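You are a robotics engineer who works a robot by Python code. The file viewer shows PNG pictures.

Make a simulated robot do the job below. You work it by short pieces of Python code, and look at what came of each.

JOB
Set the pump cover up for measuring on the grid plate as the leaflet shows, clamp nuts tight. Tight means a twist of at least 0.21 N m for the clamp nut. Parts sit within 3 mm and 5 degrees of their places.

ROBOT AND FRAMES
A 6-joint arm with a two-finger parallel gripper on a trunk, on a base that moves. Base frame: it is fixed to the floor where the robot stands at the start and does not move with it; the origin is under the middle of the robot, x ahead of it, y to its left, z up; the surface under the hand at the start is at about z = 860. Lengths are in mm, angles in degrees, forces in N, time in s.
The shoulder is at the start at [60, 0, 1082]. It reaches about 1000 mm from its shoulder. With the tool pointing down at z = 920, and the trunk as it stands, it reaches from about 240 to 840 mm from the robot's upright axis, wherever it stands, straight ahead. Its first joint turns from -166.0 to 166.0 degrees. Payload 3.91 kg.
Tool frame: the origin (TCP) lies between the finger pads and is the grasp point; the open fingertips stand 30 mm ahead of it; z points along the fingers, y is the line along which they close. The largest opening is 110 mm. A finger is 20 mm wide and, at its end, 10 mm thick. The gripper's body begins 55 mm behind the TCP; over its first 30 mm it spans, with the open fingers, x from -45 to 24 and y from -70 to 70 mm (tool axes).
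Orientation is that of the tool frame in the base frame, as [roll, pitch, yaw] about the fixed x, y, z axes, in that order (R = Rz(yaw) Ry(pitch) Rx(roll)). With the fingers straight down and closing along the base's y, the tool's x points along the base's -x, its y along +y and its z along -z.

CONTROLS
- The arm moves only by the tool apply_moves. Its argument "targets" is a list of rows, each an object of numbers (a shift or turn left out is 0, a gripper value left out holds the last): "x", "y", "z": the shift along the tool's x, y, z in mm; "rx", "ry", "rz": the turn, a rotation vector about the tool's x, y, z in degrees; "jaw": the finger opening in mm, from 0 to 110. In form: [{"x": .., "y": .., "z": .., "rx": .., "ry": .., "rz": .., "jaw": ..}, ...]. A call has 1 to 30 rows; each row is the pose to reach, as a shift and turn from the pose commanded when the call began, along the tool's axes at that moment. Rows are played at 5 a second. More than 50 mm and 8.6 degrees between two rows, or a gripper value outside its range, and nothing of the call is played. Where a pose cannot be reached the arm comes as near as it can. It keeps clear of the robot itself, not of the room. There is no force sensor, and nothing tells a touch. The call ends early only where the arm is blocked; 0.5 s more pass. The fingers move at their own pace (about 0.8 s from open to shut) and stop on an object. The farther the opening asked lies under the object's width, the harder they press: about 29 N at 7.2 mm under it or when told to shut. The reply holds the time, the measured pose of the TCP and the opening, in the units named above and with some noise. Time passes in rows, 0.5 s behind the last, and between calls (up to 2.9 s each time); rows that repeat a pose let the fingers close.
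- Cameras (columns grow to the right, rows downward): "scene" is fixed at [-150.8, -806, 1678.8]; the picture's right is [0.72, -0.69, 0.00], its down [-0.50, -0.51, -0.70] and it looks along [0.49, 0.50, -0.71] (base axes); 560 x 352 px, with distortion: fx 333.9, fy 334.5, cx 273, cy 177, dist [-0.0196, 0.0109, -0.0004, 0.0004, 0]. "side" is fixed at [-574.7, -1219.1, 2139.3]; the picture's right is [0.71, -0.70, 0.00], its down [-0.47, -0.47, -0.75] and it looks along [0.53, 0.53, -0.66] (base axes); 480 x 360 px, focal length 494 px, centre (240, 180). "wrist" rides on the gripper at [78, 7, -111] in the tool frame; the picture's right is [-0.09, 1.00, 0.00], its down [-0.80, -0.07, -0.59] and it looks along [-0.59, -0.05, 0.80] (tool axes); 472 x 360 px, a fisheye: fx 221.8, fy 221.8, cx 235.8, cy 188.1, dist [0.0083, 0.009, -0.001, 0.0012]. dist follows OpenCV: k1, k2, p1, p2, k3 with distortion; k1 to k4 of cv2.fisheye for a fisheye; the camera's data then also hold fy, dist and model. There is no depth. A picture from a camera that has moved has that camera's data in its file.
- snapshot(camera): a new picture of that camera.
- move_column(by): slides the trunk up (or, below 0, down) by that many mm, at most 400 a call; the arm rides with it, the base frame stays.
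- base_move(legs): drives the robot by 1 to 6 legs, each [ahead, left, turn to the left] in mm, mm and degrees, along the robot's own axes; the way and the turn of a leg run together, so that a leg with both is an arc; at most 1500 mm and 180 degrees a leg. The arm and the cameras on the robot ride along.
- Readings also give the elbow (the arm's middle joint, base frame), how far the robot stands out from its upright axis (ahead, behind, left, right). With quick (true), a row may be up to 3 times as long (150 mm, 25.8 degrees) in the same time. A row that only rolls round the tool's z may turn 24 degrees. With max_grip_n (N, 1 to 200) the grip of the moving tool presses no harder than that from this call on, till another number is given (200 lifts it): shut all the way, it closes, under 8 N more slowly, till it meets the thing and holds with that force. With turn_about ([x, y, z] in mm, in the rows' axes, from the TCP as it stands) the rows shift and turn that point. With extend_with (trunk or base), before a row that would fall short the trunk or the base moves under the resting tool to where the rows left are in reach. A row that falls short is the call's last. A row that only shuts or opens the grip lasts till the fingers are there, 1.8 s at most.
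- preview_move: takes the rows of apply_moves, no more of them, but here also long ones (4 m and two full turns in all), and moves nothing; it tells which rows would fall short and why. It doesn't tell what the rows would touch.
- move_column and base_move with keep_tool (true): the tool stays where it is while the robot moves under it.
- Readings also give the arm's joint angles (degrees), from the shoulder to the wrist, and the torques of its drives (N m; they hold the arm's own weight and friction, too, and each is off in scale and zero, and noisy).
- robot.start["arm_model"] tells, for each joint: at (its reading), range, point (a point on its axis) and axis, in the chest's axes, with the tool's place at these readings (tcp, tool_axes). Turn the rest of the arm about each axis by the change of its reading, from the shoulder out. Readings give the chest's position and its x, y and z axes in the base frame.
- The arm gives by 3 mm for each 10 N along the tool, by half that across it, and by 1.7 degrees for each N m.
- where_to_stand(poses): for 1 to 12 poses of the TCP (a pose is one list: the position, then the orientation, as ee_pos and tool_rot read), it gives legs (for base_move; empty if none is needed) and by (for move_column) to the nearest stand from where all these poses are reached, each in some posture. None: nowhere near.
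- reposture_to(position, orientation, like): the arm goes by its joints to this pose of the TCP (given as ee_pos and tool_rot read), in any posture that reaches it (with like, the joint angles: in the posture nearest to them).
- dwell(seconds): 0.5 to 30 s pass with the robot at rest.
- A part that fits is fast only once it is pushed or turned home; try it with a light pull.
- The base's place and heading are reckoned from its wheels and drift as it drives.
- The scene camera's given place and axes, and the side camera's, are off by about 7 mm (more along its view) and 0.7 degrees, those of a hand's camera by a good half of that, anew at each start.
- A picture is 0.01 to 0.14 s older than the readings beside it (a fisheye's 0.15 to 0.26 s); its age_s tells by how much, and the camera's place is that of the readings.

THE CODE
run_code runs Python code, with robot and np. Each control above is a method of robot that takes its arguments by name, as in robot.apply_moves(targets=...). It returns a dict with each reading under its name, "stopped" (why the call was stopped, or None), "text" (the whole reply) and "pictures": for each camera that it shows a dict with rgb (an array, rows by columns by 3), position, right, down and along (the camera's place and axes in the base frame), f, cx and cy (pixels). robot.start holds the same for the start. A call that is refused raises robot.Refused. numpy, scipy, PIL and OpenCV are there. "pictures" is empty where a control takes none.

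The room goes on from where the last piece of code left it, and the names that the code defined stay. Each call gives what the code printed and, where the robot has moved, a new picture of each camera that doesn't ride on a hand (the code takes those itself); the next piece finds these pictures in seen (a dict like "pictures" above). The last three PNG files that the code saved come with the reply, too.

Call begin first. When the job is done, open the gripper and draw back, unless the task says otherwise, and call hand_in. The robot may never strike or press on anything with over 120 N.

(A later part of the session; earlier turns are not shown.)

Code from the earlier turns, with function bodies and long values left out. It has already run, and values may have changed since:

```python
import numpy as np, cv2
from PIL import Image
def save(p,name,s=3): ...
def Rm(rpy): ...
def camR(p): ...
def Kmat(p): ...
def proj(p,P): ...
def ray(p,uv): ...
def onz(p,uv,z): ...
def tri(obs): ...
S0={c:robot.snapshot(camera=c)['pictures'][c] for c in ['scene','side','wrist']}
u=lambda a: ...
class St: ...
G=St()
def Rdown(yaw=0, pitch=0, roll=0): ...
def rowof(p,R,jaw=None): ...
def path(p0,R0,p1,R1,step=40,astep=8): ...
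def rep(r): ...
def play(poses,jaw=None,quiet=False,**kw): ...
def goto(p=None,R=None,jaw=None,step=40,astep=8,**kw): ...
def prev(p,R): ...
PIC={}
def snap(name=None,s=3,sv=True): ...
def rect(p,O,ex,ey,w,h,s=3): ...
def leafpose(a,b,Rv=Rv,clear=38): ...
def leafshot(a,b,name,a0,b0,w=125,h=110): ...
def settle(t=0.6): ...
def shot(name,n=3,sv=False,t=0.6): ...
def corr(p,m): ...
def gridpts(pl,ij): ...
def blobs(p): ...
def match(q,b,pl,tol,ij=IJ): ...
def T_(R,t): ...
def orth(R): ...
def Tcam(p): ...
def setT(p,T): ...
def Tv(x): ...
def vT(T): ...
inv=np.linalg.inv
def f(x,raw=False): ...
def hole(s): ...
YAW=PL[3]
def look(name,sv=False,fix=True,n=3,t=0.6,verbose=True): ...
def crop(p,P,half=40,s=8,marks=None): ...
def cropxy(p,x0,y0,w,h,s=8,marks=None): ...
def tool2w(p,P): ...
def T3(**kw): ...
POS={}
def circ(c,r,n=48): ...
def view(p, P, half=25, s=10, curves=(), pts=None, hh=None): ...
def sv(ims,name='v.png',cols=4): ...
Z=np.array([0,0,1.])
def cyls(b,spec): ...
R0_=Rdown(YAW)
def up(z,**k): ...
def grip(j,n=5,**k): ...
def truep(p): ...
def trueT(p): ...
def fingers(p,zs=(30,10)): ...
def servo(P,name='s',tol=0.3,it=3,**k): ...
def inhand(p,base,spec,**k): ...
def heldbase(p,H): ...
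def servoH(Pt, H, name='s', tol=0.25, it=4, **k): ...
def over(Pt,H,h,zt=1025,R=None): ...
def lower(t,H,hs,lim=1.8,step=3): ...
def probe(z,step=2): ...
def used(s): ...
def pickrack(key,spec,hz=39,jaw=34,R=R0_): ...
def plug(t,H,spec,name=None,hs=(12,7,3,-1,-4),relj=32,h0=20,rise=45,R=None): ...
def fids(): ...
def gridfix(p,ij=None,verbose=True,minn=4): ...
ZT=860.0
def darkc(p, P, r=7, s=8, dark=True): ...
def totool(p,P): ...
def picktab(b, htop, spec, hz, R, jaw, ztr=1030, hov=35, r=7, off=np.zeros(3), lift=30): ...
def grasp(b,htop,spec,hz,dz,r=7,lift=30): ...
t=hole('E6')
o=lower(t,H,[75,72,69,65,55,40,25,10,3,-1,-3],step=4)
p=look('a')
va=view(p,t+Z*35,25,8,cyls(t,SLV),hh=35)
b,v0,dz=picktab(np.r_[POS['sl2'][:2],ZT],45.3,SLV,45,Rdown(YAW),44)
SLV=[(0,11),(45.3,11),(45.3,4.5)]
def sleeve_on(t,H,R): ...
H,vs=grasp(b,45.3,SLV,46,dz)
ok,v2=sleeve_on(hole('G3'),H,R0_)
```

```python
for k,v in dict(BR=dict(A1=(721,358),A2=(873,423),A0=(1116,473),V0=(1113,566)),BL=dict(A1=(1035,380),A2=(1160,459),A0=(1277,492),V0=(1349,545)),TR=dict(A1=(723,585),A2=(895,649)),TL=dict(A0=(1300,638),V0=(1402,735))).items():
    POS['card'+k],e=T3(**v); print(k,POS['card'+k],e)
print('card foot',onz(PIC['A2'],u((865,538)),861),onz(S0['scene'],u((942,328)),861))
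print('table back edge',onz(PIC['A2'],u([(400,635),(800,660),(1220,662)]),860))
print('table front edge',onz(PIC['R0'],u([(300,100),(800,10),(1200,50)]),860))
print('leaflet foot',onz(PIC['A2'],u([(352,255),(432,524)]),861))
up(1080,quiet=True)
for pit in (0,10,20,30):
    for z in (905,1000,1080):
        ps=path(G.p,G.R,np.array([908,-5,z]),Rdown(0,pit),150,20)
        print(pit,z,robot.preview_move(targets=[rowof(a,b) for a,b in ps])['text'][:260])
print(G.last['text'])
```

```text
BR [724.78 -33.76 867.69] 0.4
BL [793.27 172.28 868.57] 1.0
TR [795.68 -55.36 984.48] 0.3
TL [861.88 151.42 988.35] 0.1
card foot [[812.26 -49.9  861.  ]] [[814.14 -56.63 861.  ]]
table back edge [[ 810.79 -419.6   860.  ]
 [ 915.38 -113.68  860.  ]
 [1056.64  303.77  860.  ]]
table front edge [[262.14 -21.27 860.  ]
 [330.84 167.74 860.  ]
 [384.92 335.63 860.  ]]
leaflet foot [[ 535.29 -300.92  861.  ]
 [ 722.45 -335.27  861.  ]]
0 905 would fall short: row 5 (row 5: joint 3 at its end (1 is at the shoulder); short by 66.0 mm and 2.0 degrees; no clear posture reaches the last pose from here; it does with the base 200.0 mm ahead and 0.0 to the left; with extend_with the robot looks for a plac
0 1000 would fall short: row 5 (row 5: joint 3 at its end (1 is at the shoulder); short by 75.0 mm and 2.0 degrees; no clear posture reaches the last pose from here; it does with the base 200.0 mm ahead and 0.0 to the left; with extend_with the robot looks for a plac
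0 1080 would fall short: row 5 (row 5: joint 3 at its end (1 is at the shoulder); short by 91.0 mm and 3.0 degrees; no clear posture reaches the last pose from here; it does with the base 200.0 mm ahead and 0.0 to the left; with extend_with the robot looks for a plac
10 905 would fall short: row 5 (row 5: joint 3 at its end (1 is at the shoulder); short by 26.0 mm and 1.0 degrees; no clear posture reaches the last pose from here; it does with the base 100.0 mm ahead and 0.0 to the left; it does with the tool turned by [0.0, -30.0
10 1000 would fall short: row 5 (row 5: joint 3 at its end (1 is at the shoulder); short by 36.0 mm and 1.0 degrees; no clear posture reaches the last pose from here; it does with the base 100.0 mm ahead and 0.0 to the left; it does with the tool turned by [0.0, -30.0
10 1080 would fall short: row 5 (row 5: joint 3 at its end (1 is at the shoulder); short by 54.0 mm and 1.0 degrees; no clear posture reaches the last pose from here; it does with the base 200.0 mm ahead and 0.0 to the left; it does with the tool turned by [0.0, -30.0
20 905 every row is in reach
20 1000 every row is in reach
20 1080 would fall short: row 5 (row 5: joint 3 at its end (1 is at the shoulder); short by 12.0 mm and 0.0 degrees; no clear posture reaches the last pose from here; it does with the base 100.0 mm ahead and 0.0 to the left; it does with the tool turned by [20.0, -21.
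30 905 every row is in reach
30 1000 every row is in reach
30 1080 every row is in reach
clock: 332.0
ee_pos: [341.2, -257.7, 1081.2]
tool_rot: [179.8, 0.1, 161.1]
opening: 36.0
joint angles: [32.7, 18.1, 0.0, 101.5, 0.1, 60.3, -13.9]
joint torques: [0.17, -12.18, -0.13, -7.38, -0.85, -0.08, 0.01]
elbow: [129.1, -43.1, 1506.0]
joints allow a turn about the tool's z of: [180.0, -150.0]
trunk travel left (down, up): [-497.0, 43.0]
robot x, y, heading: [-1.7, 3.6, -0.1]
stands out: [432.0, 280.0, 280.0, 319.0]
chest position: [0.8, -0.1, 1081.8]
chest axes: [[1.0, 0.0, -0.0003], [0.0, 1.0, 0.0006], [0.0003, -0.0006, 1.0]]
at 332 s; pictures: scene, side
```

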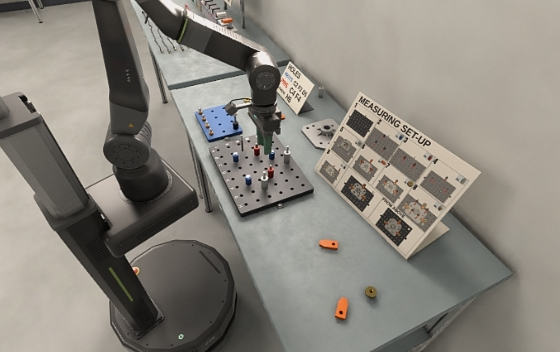

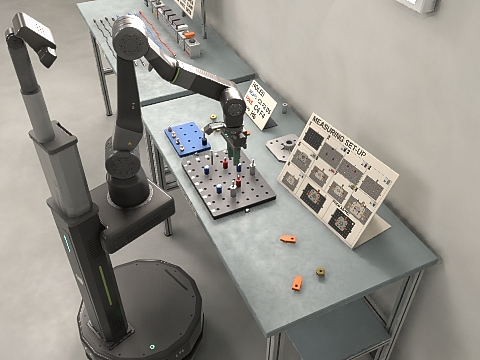

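```python
er=np.array([np.cos(np.radians(YAW)),np.sin(np.radians(YAW)),0]); ev=np.array([-er[1],er[0],0])
def uvw(u_,v_,z): return er*u_+ev*v_+Z*z
def touv(P): P=np.atleast_2d(P); return np.c_[P@er,P@ev,P[:,2]]
Pp=np.array([230,-470,1270.]); d=Pp+Z*70-S0['scene']['position']; d/=np.linalg.norm(d)
yy=d; zz=-(Z-d*d[2]); zz/=np.linalg.norm(zz); Rp=np.c_[np.cross(yy,zz),yy,zz]
print(Rp); prev(Pp,Rp)
goto([300,-350,1200],quiet=True); goto(Pp,Rp); settle()
ps=[robot.snapshot(camera='scene')['pictures']['scene'] for i in range(4)]; p=dict(ps[0]); p['rgb']=np.mean([q['rgb'] for q in ps],0).astype(np.uint8)
im=rect(p,G.p+G.R@np.array([150,0,-280]),-G.R[:,0],G.R[:,2],300,340,4).copy()
for x in range(-150,151,50): cv2.line(im,((150-x)*4,0),((150-x)*4,1360),(255,0,255),1); cv2.putText(im,str(x),((150-x)*4,20),0,.7,(255,0,0),2)
for z in range(-250,51,50): cv2.line(im,(0,(z+280)*4),(1200,(z+280)*4),(255,0,255),1); cv2.putText(im,str(z),(0,(z+280)*4),0,.7,(255,0,0),2)
Image.fromarray(im).save('v.png')
```

```text
[[-0.66  0.62 -0.42]
 [ 0.75  0.55 -0.37]
 [-0.   -0.55 -0.83]]
every row is in reach
t 335.0 pos [ 227.2 -469.6 1270.6] err [-2.8  0.4  0.6] aerr [-0.01 -0.29  0.08] open 36.0 stop None
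at 336 s; pictures: scene, side, v.png
```

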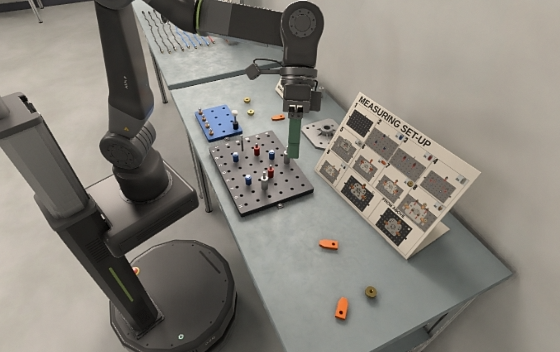

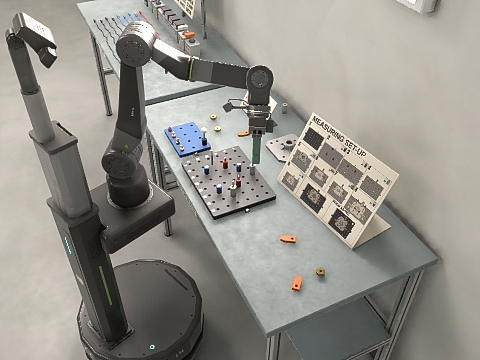

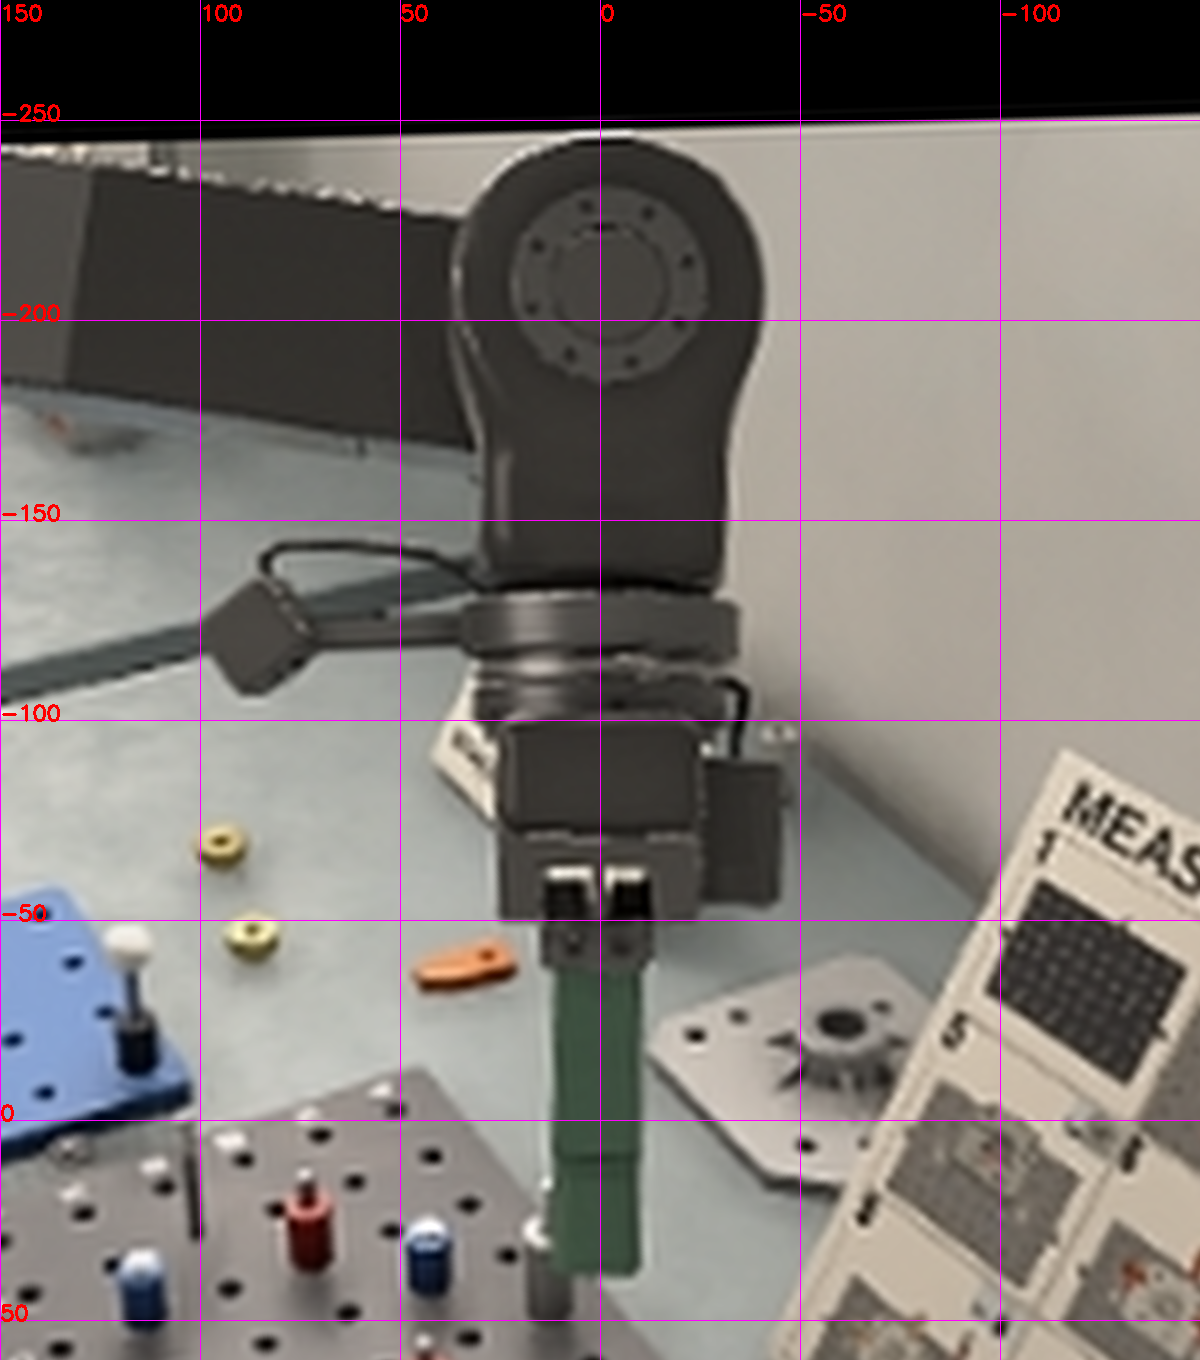

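```python
goto([400,-250,1180],Rdown(YAW,10),quiet=True)
goto([650,-60,1100],Rdown(YAW,20),jaw=44,quiet=True)
for q,a in [(uvw(800,288,1070),(YAW,22)),(uvw(820,150,1060),(15,20)),(uvw(845,288,1040),(YAW,25)),(uvw(854,288,916),(YAW,21)),(uvw(854,288,960),(YAW,21))]: prev(q,Rdown(*a))
goto(uvw(800,288,1070),Rdown(YAW,22)); look('F0',sv=True)
goto(uvw(815,170,1065),Rdown(15,20)); look('F1',sv=True)
```

```text
every row is in reach
every row is in reach
every row is in reach
every row is in reach
every row is in reach
t 342.0 pos [ 848.3   13.1 1072.8] err [-1.84 -1.48  2.8 ] aerr [0.03 0.09 0.02] open 44.5 stop None
no fix 0
t 344.1 pos [ 824.9 -105.1 1066.4] err [-1.38 -3.15  1.4 ] aerr [ 0.18  0.05 -0.23] open 44.5 stop None
no fix 0
at 345 s; pictures: scene, side, F0.png, F1.png
```

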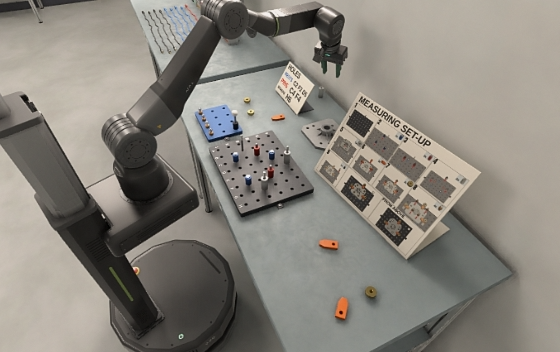

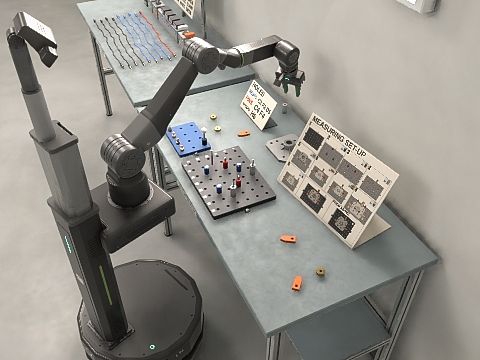

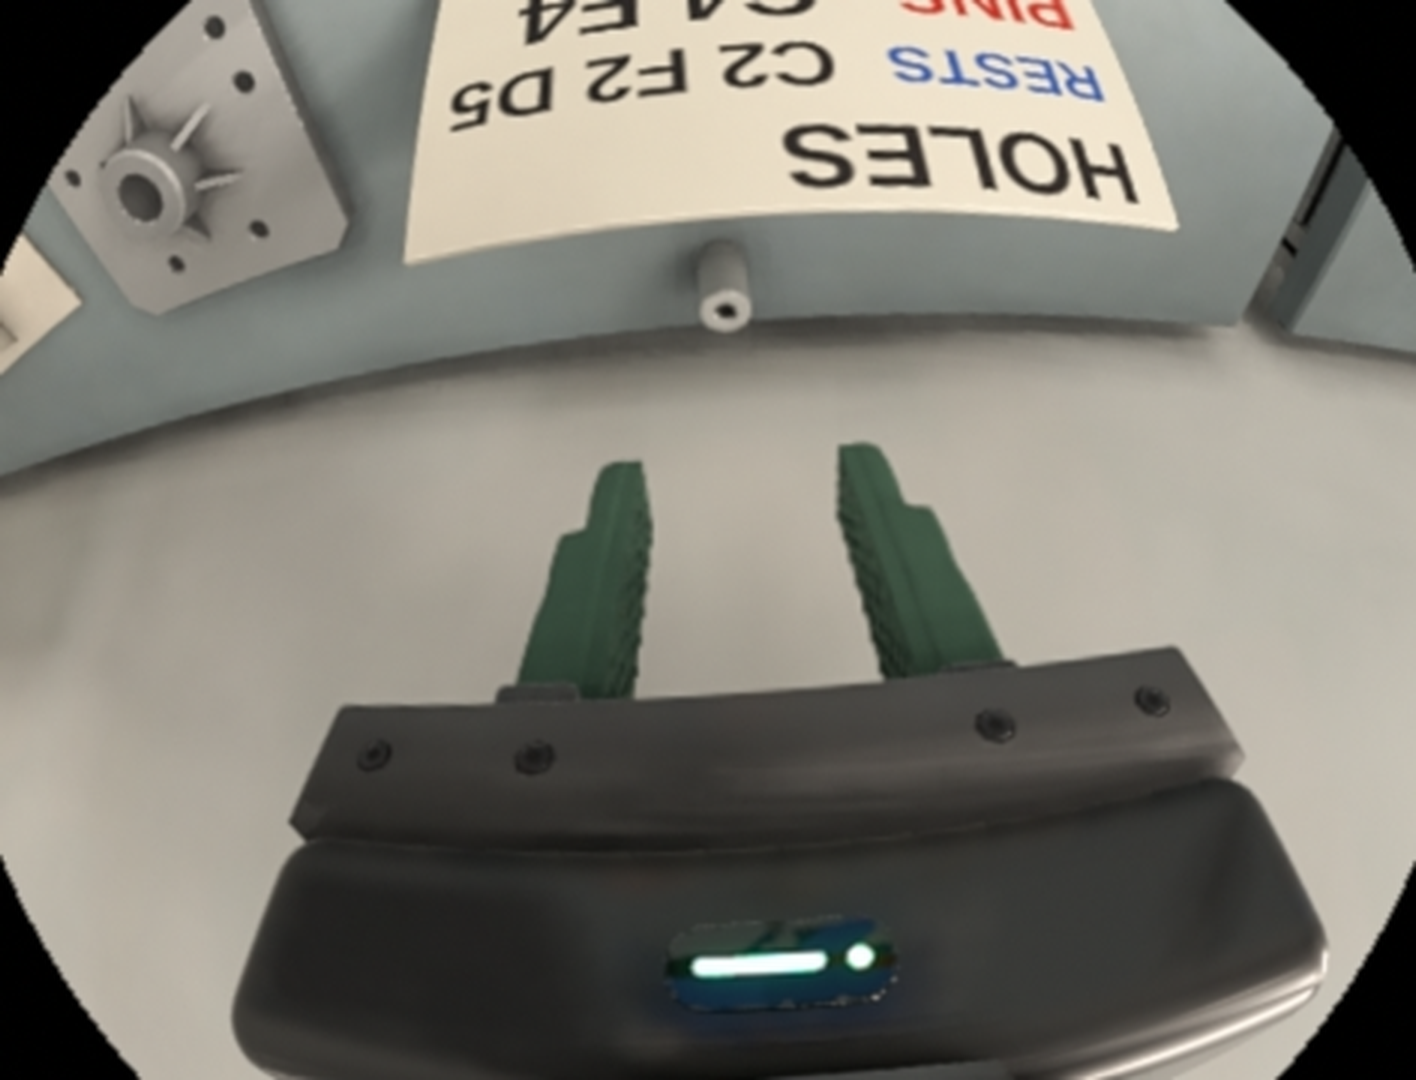

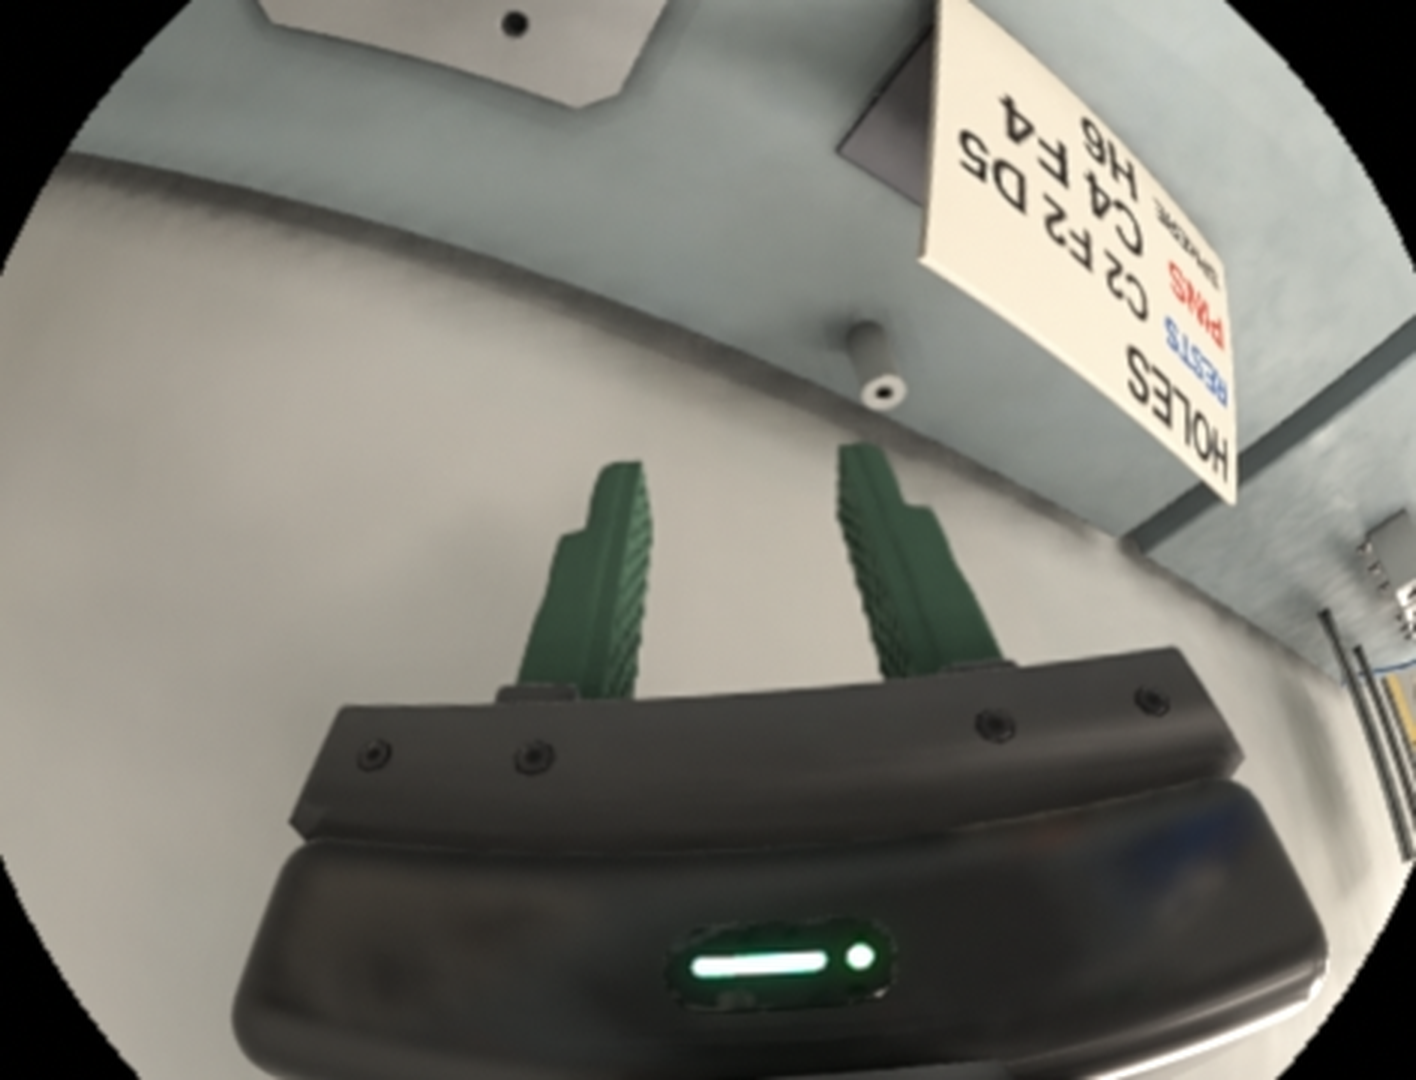

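```python
s3,e=T3(F0=(725,309),F1=(883,392)); print(s3,touv(s3),e)
for v in [dict(F0=(406,264),F1=(921,259)),dict(F0=(1178,229),F1=(1234,503))]:
    c,e=T3(**v); print(touv(c),e)
print(touv(onz(PIC['F0'],u([(725,309)]),905.3)),touv(onz(PIC['F0'],u([(850,314),(400,360)]),860)))
prof=np.array([[10,30],[10,-38],[25,-55],[25,-100],[33,-108],[33,-118],[72,-118],[87,-106],[100,-120],[-45,-55],[-45,-92],[-10,30]],float)
Rs=Rdown(YAW,20.5); su=touv(s3)[0]
tc=uvw(su[0]-6,su[1],917)
print(touv(tc+np.c_[prof[:,0],0*prof[:,0],prof[:,1]]@Rs.T))
prev(tc,Rs); prev(tc+Z*50,Rs); prev(tc+Z*90-er*8,Rs)
```

```text
[907.96  -5.17 905.69] [[861.1  287.95 905.69]] 0.0
[[769.47 203.35 986.84]] 0.2
[[768.5  421.31 987.35]] 1.5
[[861.43 287.96 905.3 ]] [[903.44 353.44 860.  ]
 [898.92 104.04 860.  ]]
[[ 856.24  287.95  885.4 ]
 [ 832.43  287.95  949.09]
 [ 812.42  287.95  959.76]
 [ 796.66  287.95 1001.91]
 [ 786.37  287.95 1006.6 ]
 [ 782.87  287.95 1015.97]
 [ 746.34  287.95 1002.31]
 [ 736.49  287.95  985.82]
 [ 719.41  287.95  994.38]
 [ 877.99  287.95  984.28]
 [ 865.03  287.95 1018.93]
 [ 874.98  287.95  892.4 ]]
every row is in reach
every row is in reach
every row is in reach
at 345 s; pictures: scene, side
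```

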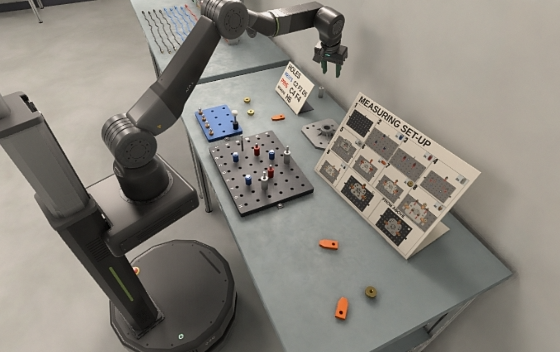

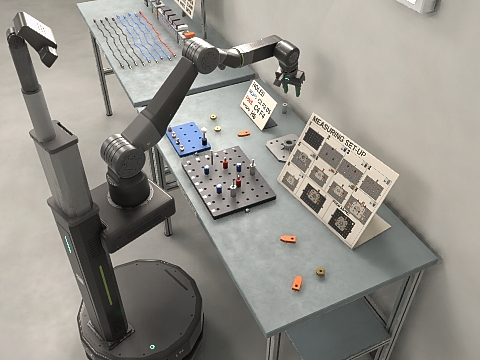

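```python
goto(uvw(820,288,1060),Rs,quiet=True); goto(tc+Z*90-er*12,step=15,quiet=True); goto(tc+Z*45,step=10)
p=look('F2',sv=True); c=darkc(p,np.r_[s3[:2],905.3]); print(touv(c)); print(G.last['joint angles'],G.last['joint torques'])
b=c-Z*45.3
sv([view(p,b+Z*40,35,8,cyls(b,SLV)+fingers(p))])
```

```text
t 349.1 pos [903.3  -4.5 963.2] err [ 1.02 -1.27  1.2 ] aerr [-0.06  0.12 -0.22] open 44.5 stop None
no fix 0
[[861.96 289.1  905.3 ]]
[-6.2, 78.7, 0.0, 14.3, -9.2, 68.6, 27.1] [0.09, -33.53, -0.1, -9.5, -1.15, -0.33, 0.03]
at 350 s; pictures: scene, side, F2.png, v.png
```

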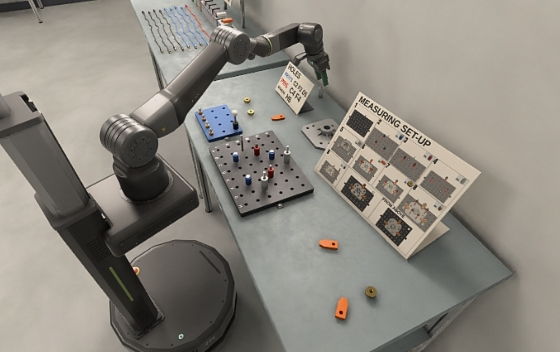

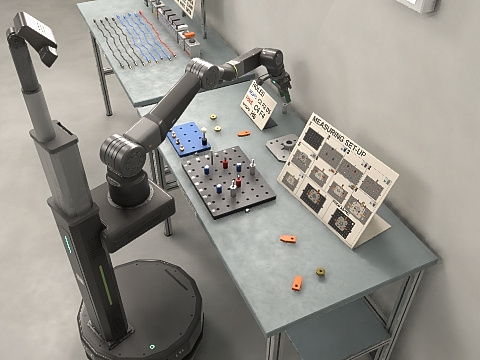

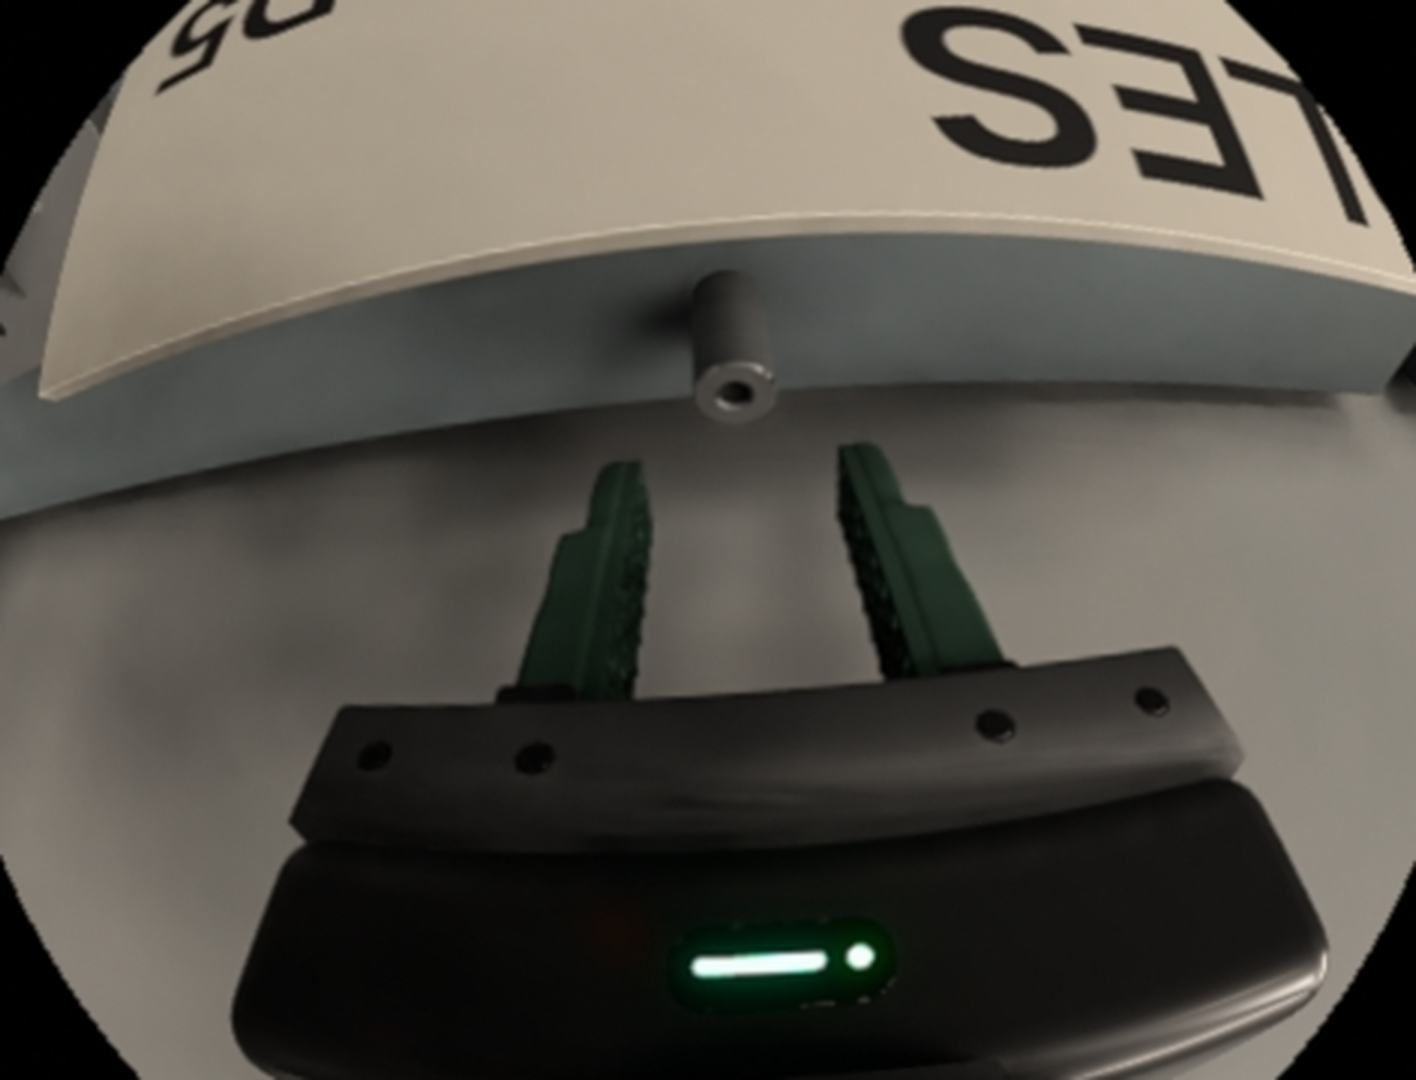

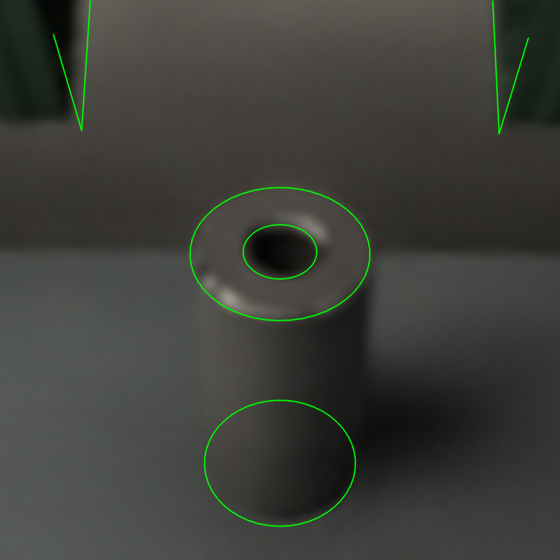

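```python
tc=uvw(855.3,288.2,916)
goto(tc+Z*15,step=6,quiet=True); goto(tc,step=4); print(G.last['joint torques'])
grip(30); grip(0); Tg=T_(G.R,G.p); bs=uvw(861.6,288.7,860)
H=(inv(Tg)@np.r_[bs,1])[:3]; ax=G.R.T@Z; print(H,ax)
goto(tc+Z*45,step=6,quiet=True); p=look('F3',fix=False)
bw=heldbase(p,H); v1=view(p,bw+Z*25,30,8,cyls(bw,SLV))
sv([v1]); save(p,'w.png',2)
```

```text
t 352.3 pos [903.4  -3.3 917.5] err [ 0.85 -0.24  1.5 ] aerr [-0.09  0.03 -0.22] open 44.5 stop None
[-0.12, -33.94, -0.21, -9.03, -1.18, -0.43, 0.05]
jaw 30 -> 30.0
jaw 0 -> 20.7
[13.71  0.5  54.66] [-0.35  0.   -0.94]
at 358 s; pictures: scene, side, v.png, w.png
```

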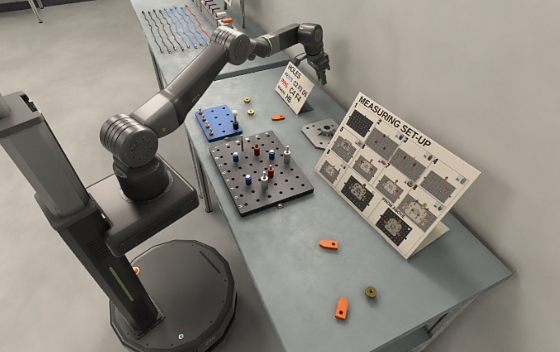

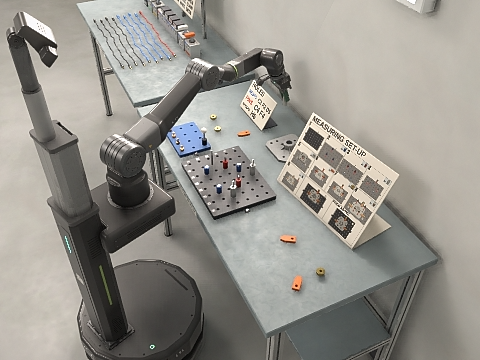

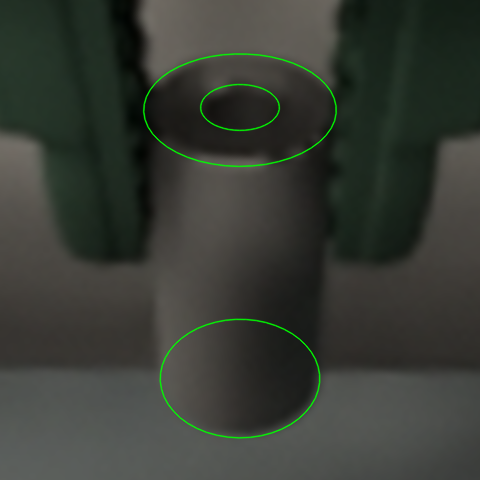

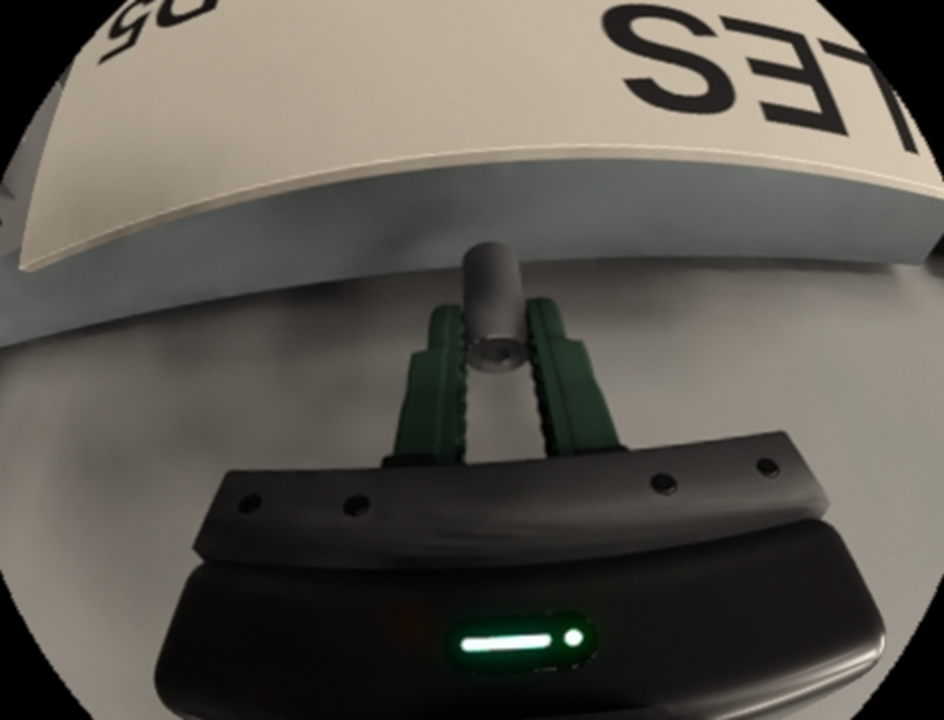

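```python
goto(uvw(843,288,1007),step=12,quiet=True); goto(uvw(815,288,1068),step=15,quiet=True); goto(uvw(780,288,1090),step=20,quiet=True); goto(uvw(650,220,1090),quiet=True)
t=hole('B3'); over(t,H,82,zt=1060); p=servoH(t+Z*82,H,tol=.35)
bw=heldbase(p,H); print(bw-t, darkc(p,bw+Z*45.3)-bw)
sv([view(p,bw+Z*10,25,14,cyls(bw,SLV)+cyls(t,[(50,4),(73,4)]),hh=45),view(p,bw+Z*10,25,14,hh=45)])
```

```text
grid n 37 rms 0.11 tcp err [-0.42 -0.18  0.32] ang [-0.    0.08 -0.02]
grid n 36 rms 0.11 tcp err [-0.89 -0.33  0.29] ang [-0.    0.09 -0.01]
grid n 35 rms 0.09 tcp err [-0.73 -0.61  0.58] ang [ 0.    0.08 -0.03]
left [-0.16  0.27 -0.57]
[ 0.16 -0.27 82.57] [ 0.07  0.34 45.3 ]
at 370 s; pictures: scene, side, v.png
```

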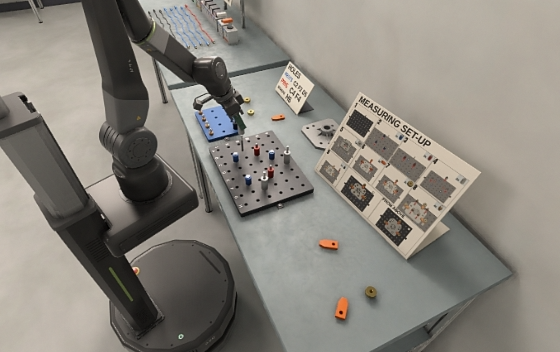

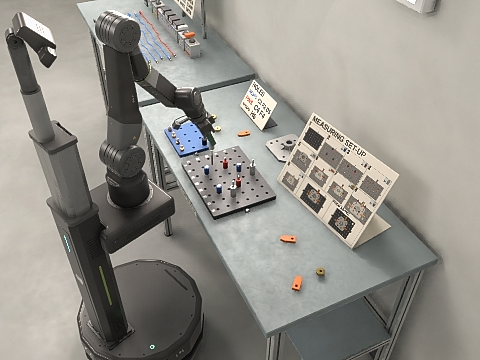

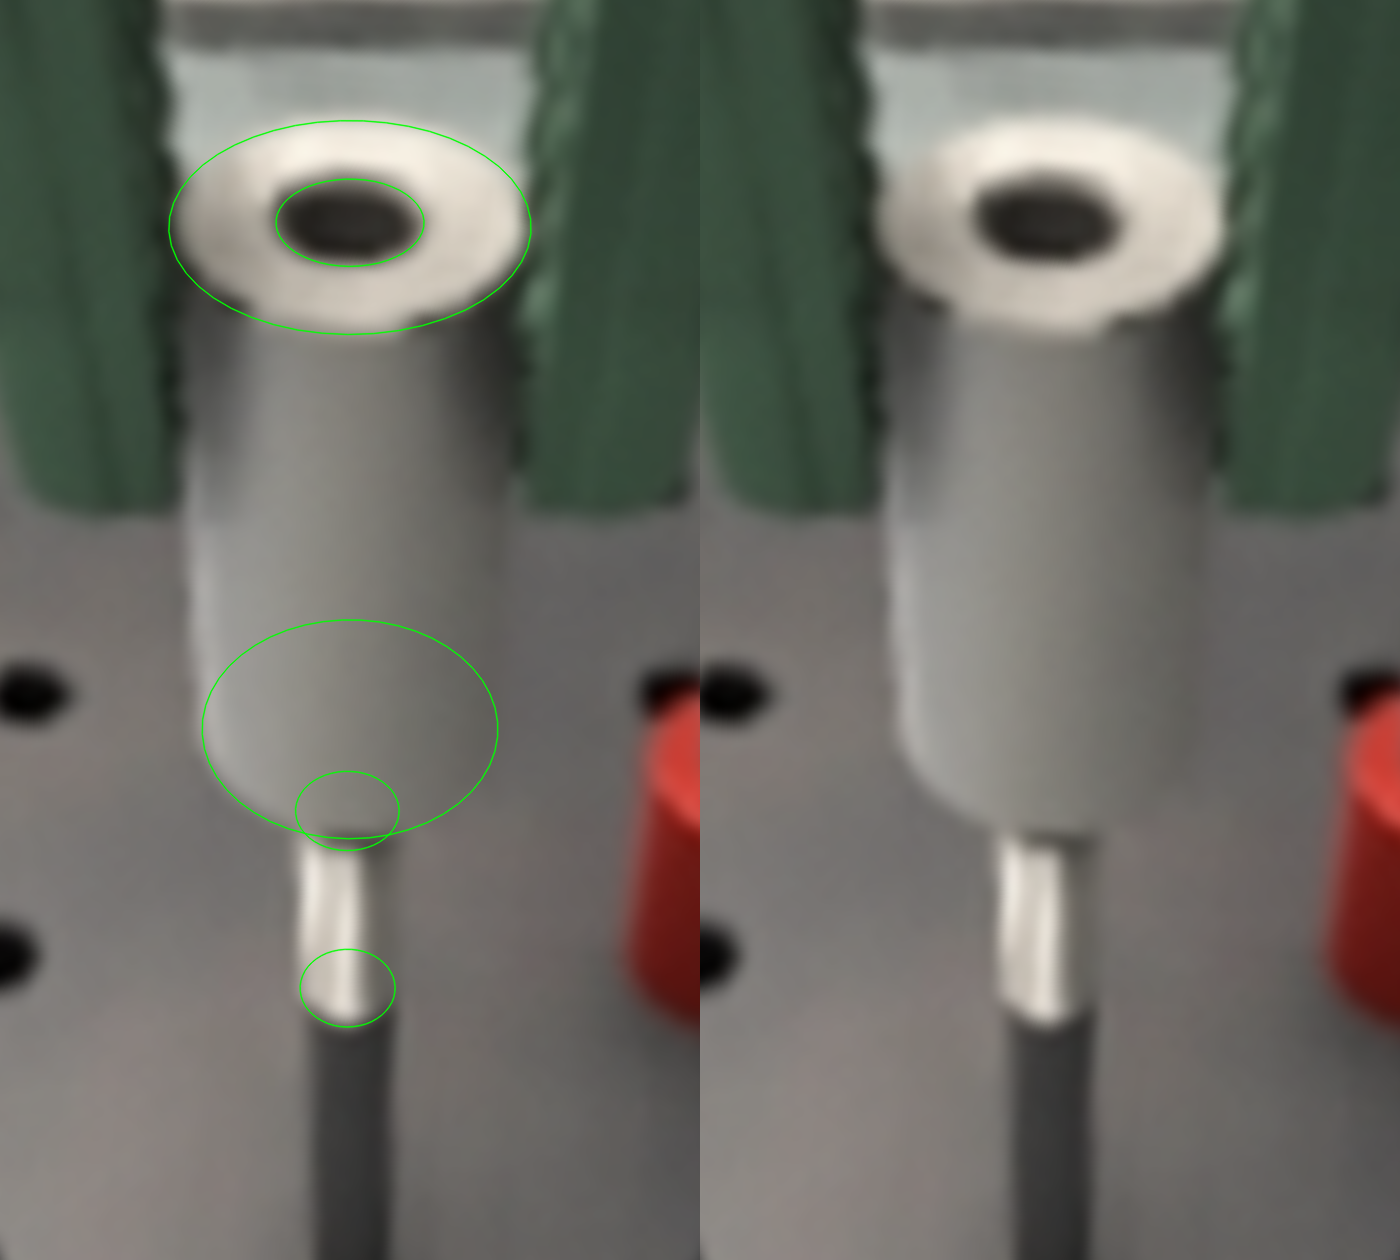

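```python
o=lower(t,H,[74,71,68,64,50,30,10,4,0,-3],step=4)
p=o[-1]; e=heldbase(p,H)-t
vs=[view(q,heldbase(q,H)+Z*25,25,8,cyls(heldbase(q,H),SLV),hh=30) for q in (o[0],o[-1])]
if e[2]<2.0:
    up(G.p[2]+2.5,quiet=True); grip(36); up(G.p[2]+70,step=12,quiet=True)
    p=look('a',sv=True); vs.append(view(p,t+Z*35,25,8,cyls(t,SLV),hh=30))
sv(vs)
```

```text
h 74.0 base [ 1.08 -0.15 73.2 ] n 37 ang [ 0.01  0.1  -0.02] tq [-9.9  -5.11 -0.6  -0.24  0.03] open 20.7
h 71.0 base [ 0.08  0.05 70.08] n 38 ang [-0.01  0.17 -0.01] tq [-10.15  -5.5   -0.6   -0.48   0.02] open 20.7
h 68.0 base [ 0.1   0.01 67.61] n 36 ang [ 0.01  0.18 -0.03] tq [-10.08  -5.52  -0.61  -0.46  -0.01] open 20.7
h 64.0 base [ 0.1  -0.11 63.08] n 37 ang [ 0.02  0.18 -0.01] tq [-10.12  -5.38  -0.58  -0.42   0.01] open 20.7
h 50.0 base [ 0.08  0.02 48.66] n 38 ang [ 0.02  0.15 -0.03] tq [-10.74  -4.62  -0.48  -0.4    0.  ] open 20.7
h 30.0 base [ 0.03 -0.26 28.74] n 32 ang [0.19 0.09 0.08] tq [-11.51  -4.5    0.08   0.38   0.06] open 20.7
h 10.0 base [ 0.02 -0.26  9.62] n 27 ang [-0.24  0.26 -0.1 ] tq [-12.76  -4.08   0.42   0.72   0.01] open 20.7
h 4.0 base [-0.02 -0.3   4.79] n 27 ang [-0.45  0.27 -0.18] tq [-12.42  -3.5    0.32   0.39   0.01] open 20.7
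h 0.0 base [-0.03 -0.29  4.72] n 25 ang [-0.44  0.28 -0.18] tq [-12.58  -3.67   0.33   0.4    0.  ] open 20.7
resisting
at 382 s; pictures: scene, side, v.png
```

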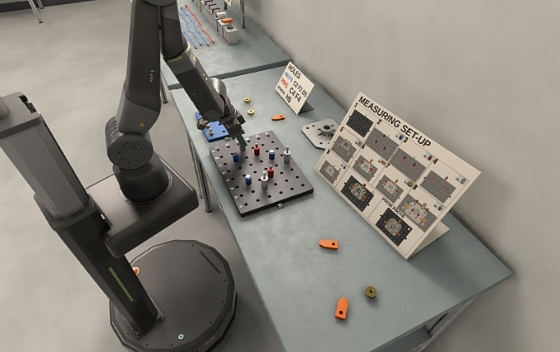

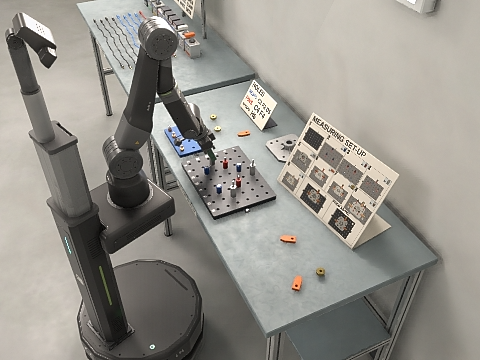

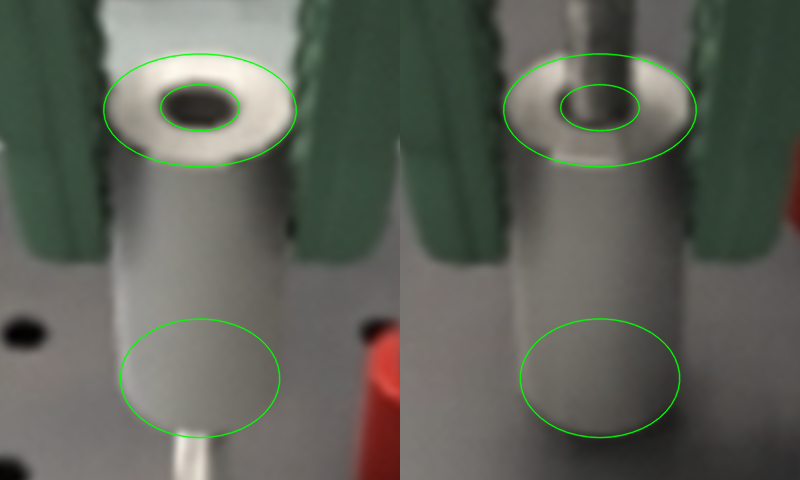

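```python
print(G.last['text']); print(G.p, truep(p))
print(robot.preview_move(targets=[rowof(G.p,G.R),rowof(G.p-Z*3,G.R)])['text'])
save(p,'w.png')
```

```text
clock: 381.6
ee_pos: [399.9, -63.6, 940.4]
tool_rot: [-179.4, 20.5, 161.1]
opening: 20.7
joint angles: [20.7, 29.6, 0.0, 130.0, -159.9, 0.1, 158.2]
joint torques: [-1.04, -12.58, -0.14, -3.67, 0.33, 0.4, 0.0]
elbow: [218.6, -59.6, 1477.6]
trunk travel left (down, up): [-497.0, 43.0]
robot x, y, heading: [-1.7, 3.6, -0.1]
stands out: [426.0, 280.0, 280.0, 280.0]
chest position: [0.5, -0.4, 1081.9]
chest axes: [[1.0, 0.0, -0.0002], [0.0, 1.0, 0.0006], [0.0002, -0.0006, 1.0]]
[400.94 -64.51 934.73] [400.21 -64.69 940.04]
every row is in reach
at 382 s; pictures: scene, side, w.png
```

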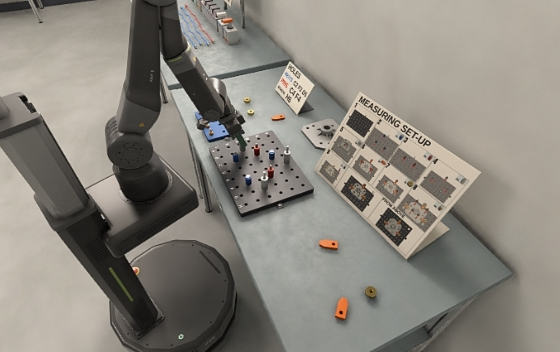

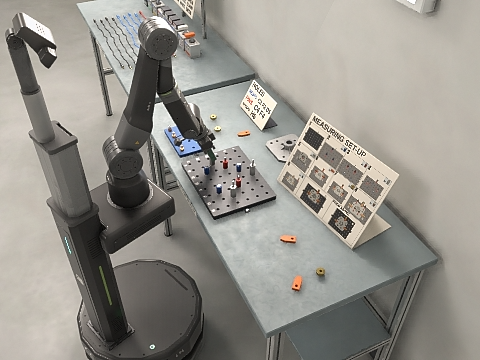

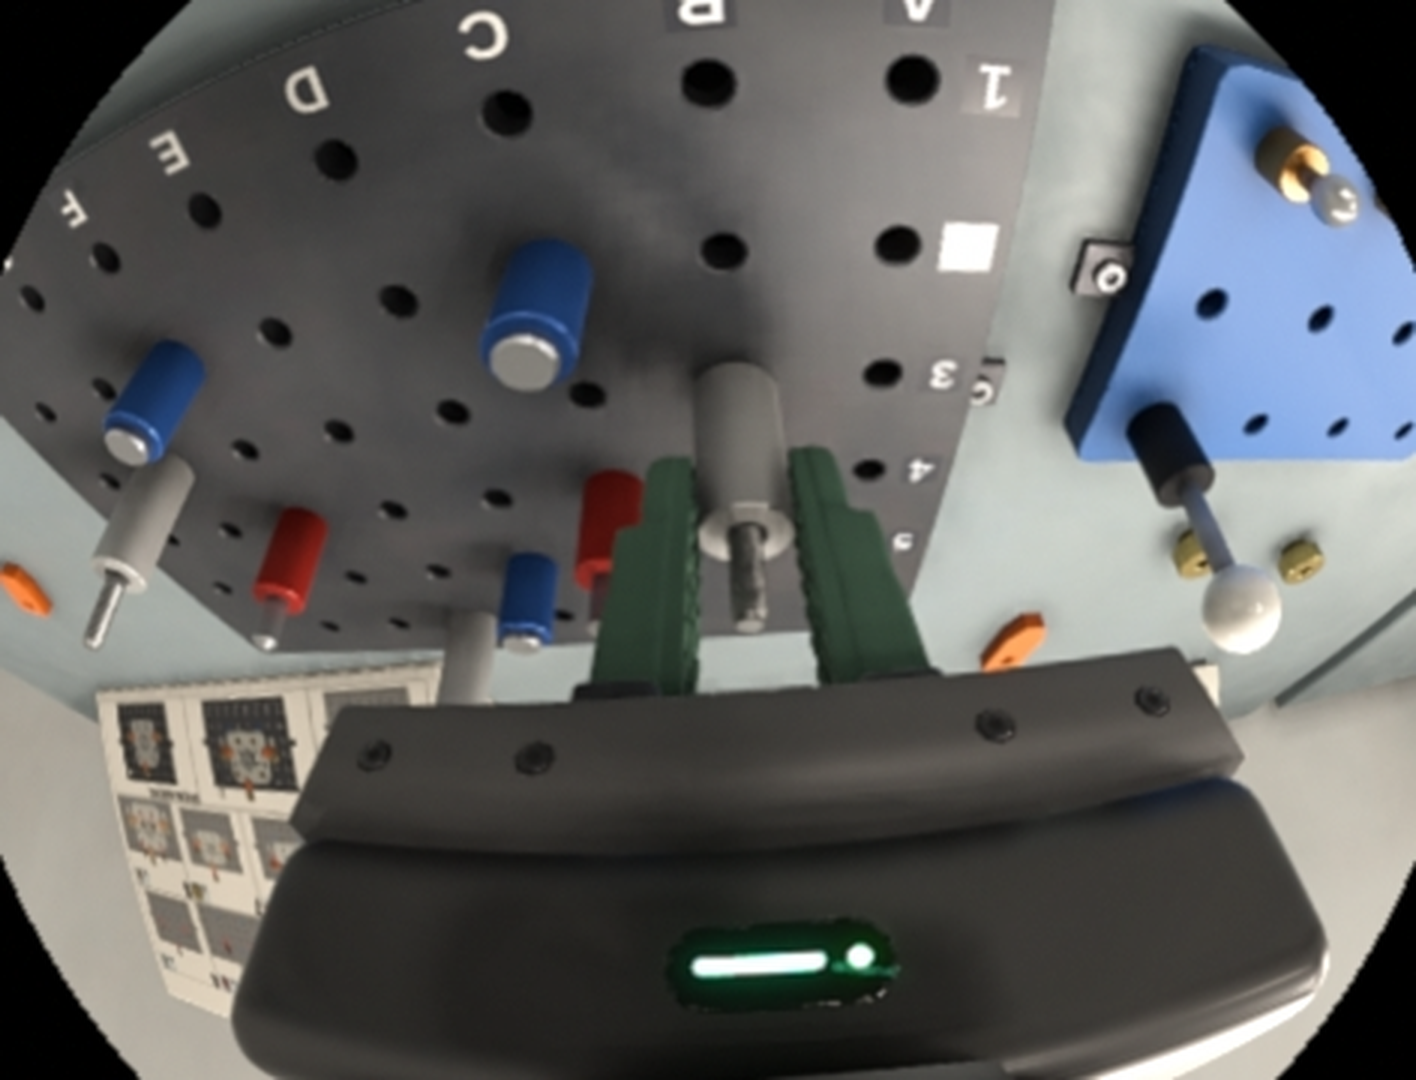

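```python
r=robot.apply_moves(targets=[{'jaw':36.}]*4); G.last=r; G.jaw=36; print(r['text'][:400])
def resync(name='rs'):
    # take the pose from the grid as the commanded one
    G.p=np.array(G.last['ee_pos'],float); G.R=Rm(G.last['tool_rot'])
    for i in range(2):
        p=look(name)
        if p['ng']>=6: T=trueT(p); G.p,G.R=T[:3,3].copy(),orth(T[:3,:3])
    return p
p=resync(); print(G.p)
print(robot.preview_move(targets=[rowof(G.p+Z*z,G.R) for z in (5,10,20,30,50,70)])['text'])
sv([view(p,t+Z*35,25,8,cyls(t,SLV),hh=40)])
```

```text
clock: 383.0
ee_pos: [400.7, -63.2, 940.8]
tool_rot: [-179.3, 20.4, 161.1]
opening: 35.9
joint angles: [20.6, 29.7, 0.0, 130.0, -159.9, 0.2, 158.3]
joint torques: [0.06, -12.47, -0.16, -2.53, 0.34, 0.33, 0.01]
elbow: [217.5, -57.5, 1479.2]
joints allow a turn about the tool's z of: [20.0, -330.0]
trunk travel left (down, up): [-497.0, 43.0]
robot x, y, heading: [-1.7, 3.6, -0.1]
stands out: [428.0
grid n 23 rms 0.13 tcp err [ 0.03 -0.45 -1.13] ang [ 0.17 -0.02  0.16]
grid n 20 rms 0.12 tcp err [ 0.03  0.04 -0.02] ang [0.01 0.03 0.  ]
[400.75 -63.62 939.66]
would fall short: row 4 (row 4: the arm can't take that pose from this posture; short by 6.0 mm and 0.0 degrees; another posture of the arm reaches the last pose; with extend_with the robot looks for a place from which the rows are in reach)
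at 384 s; pictures: scene, side, v.png
```

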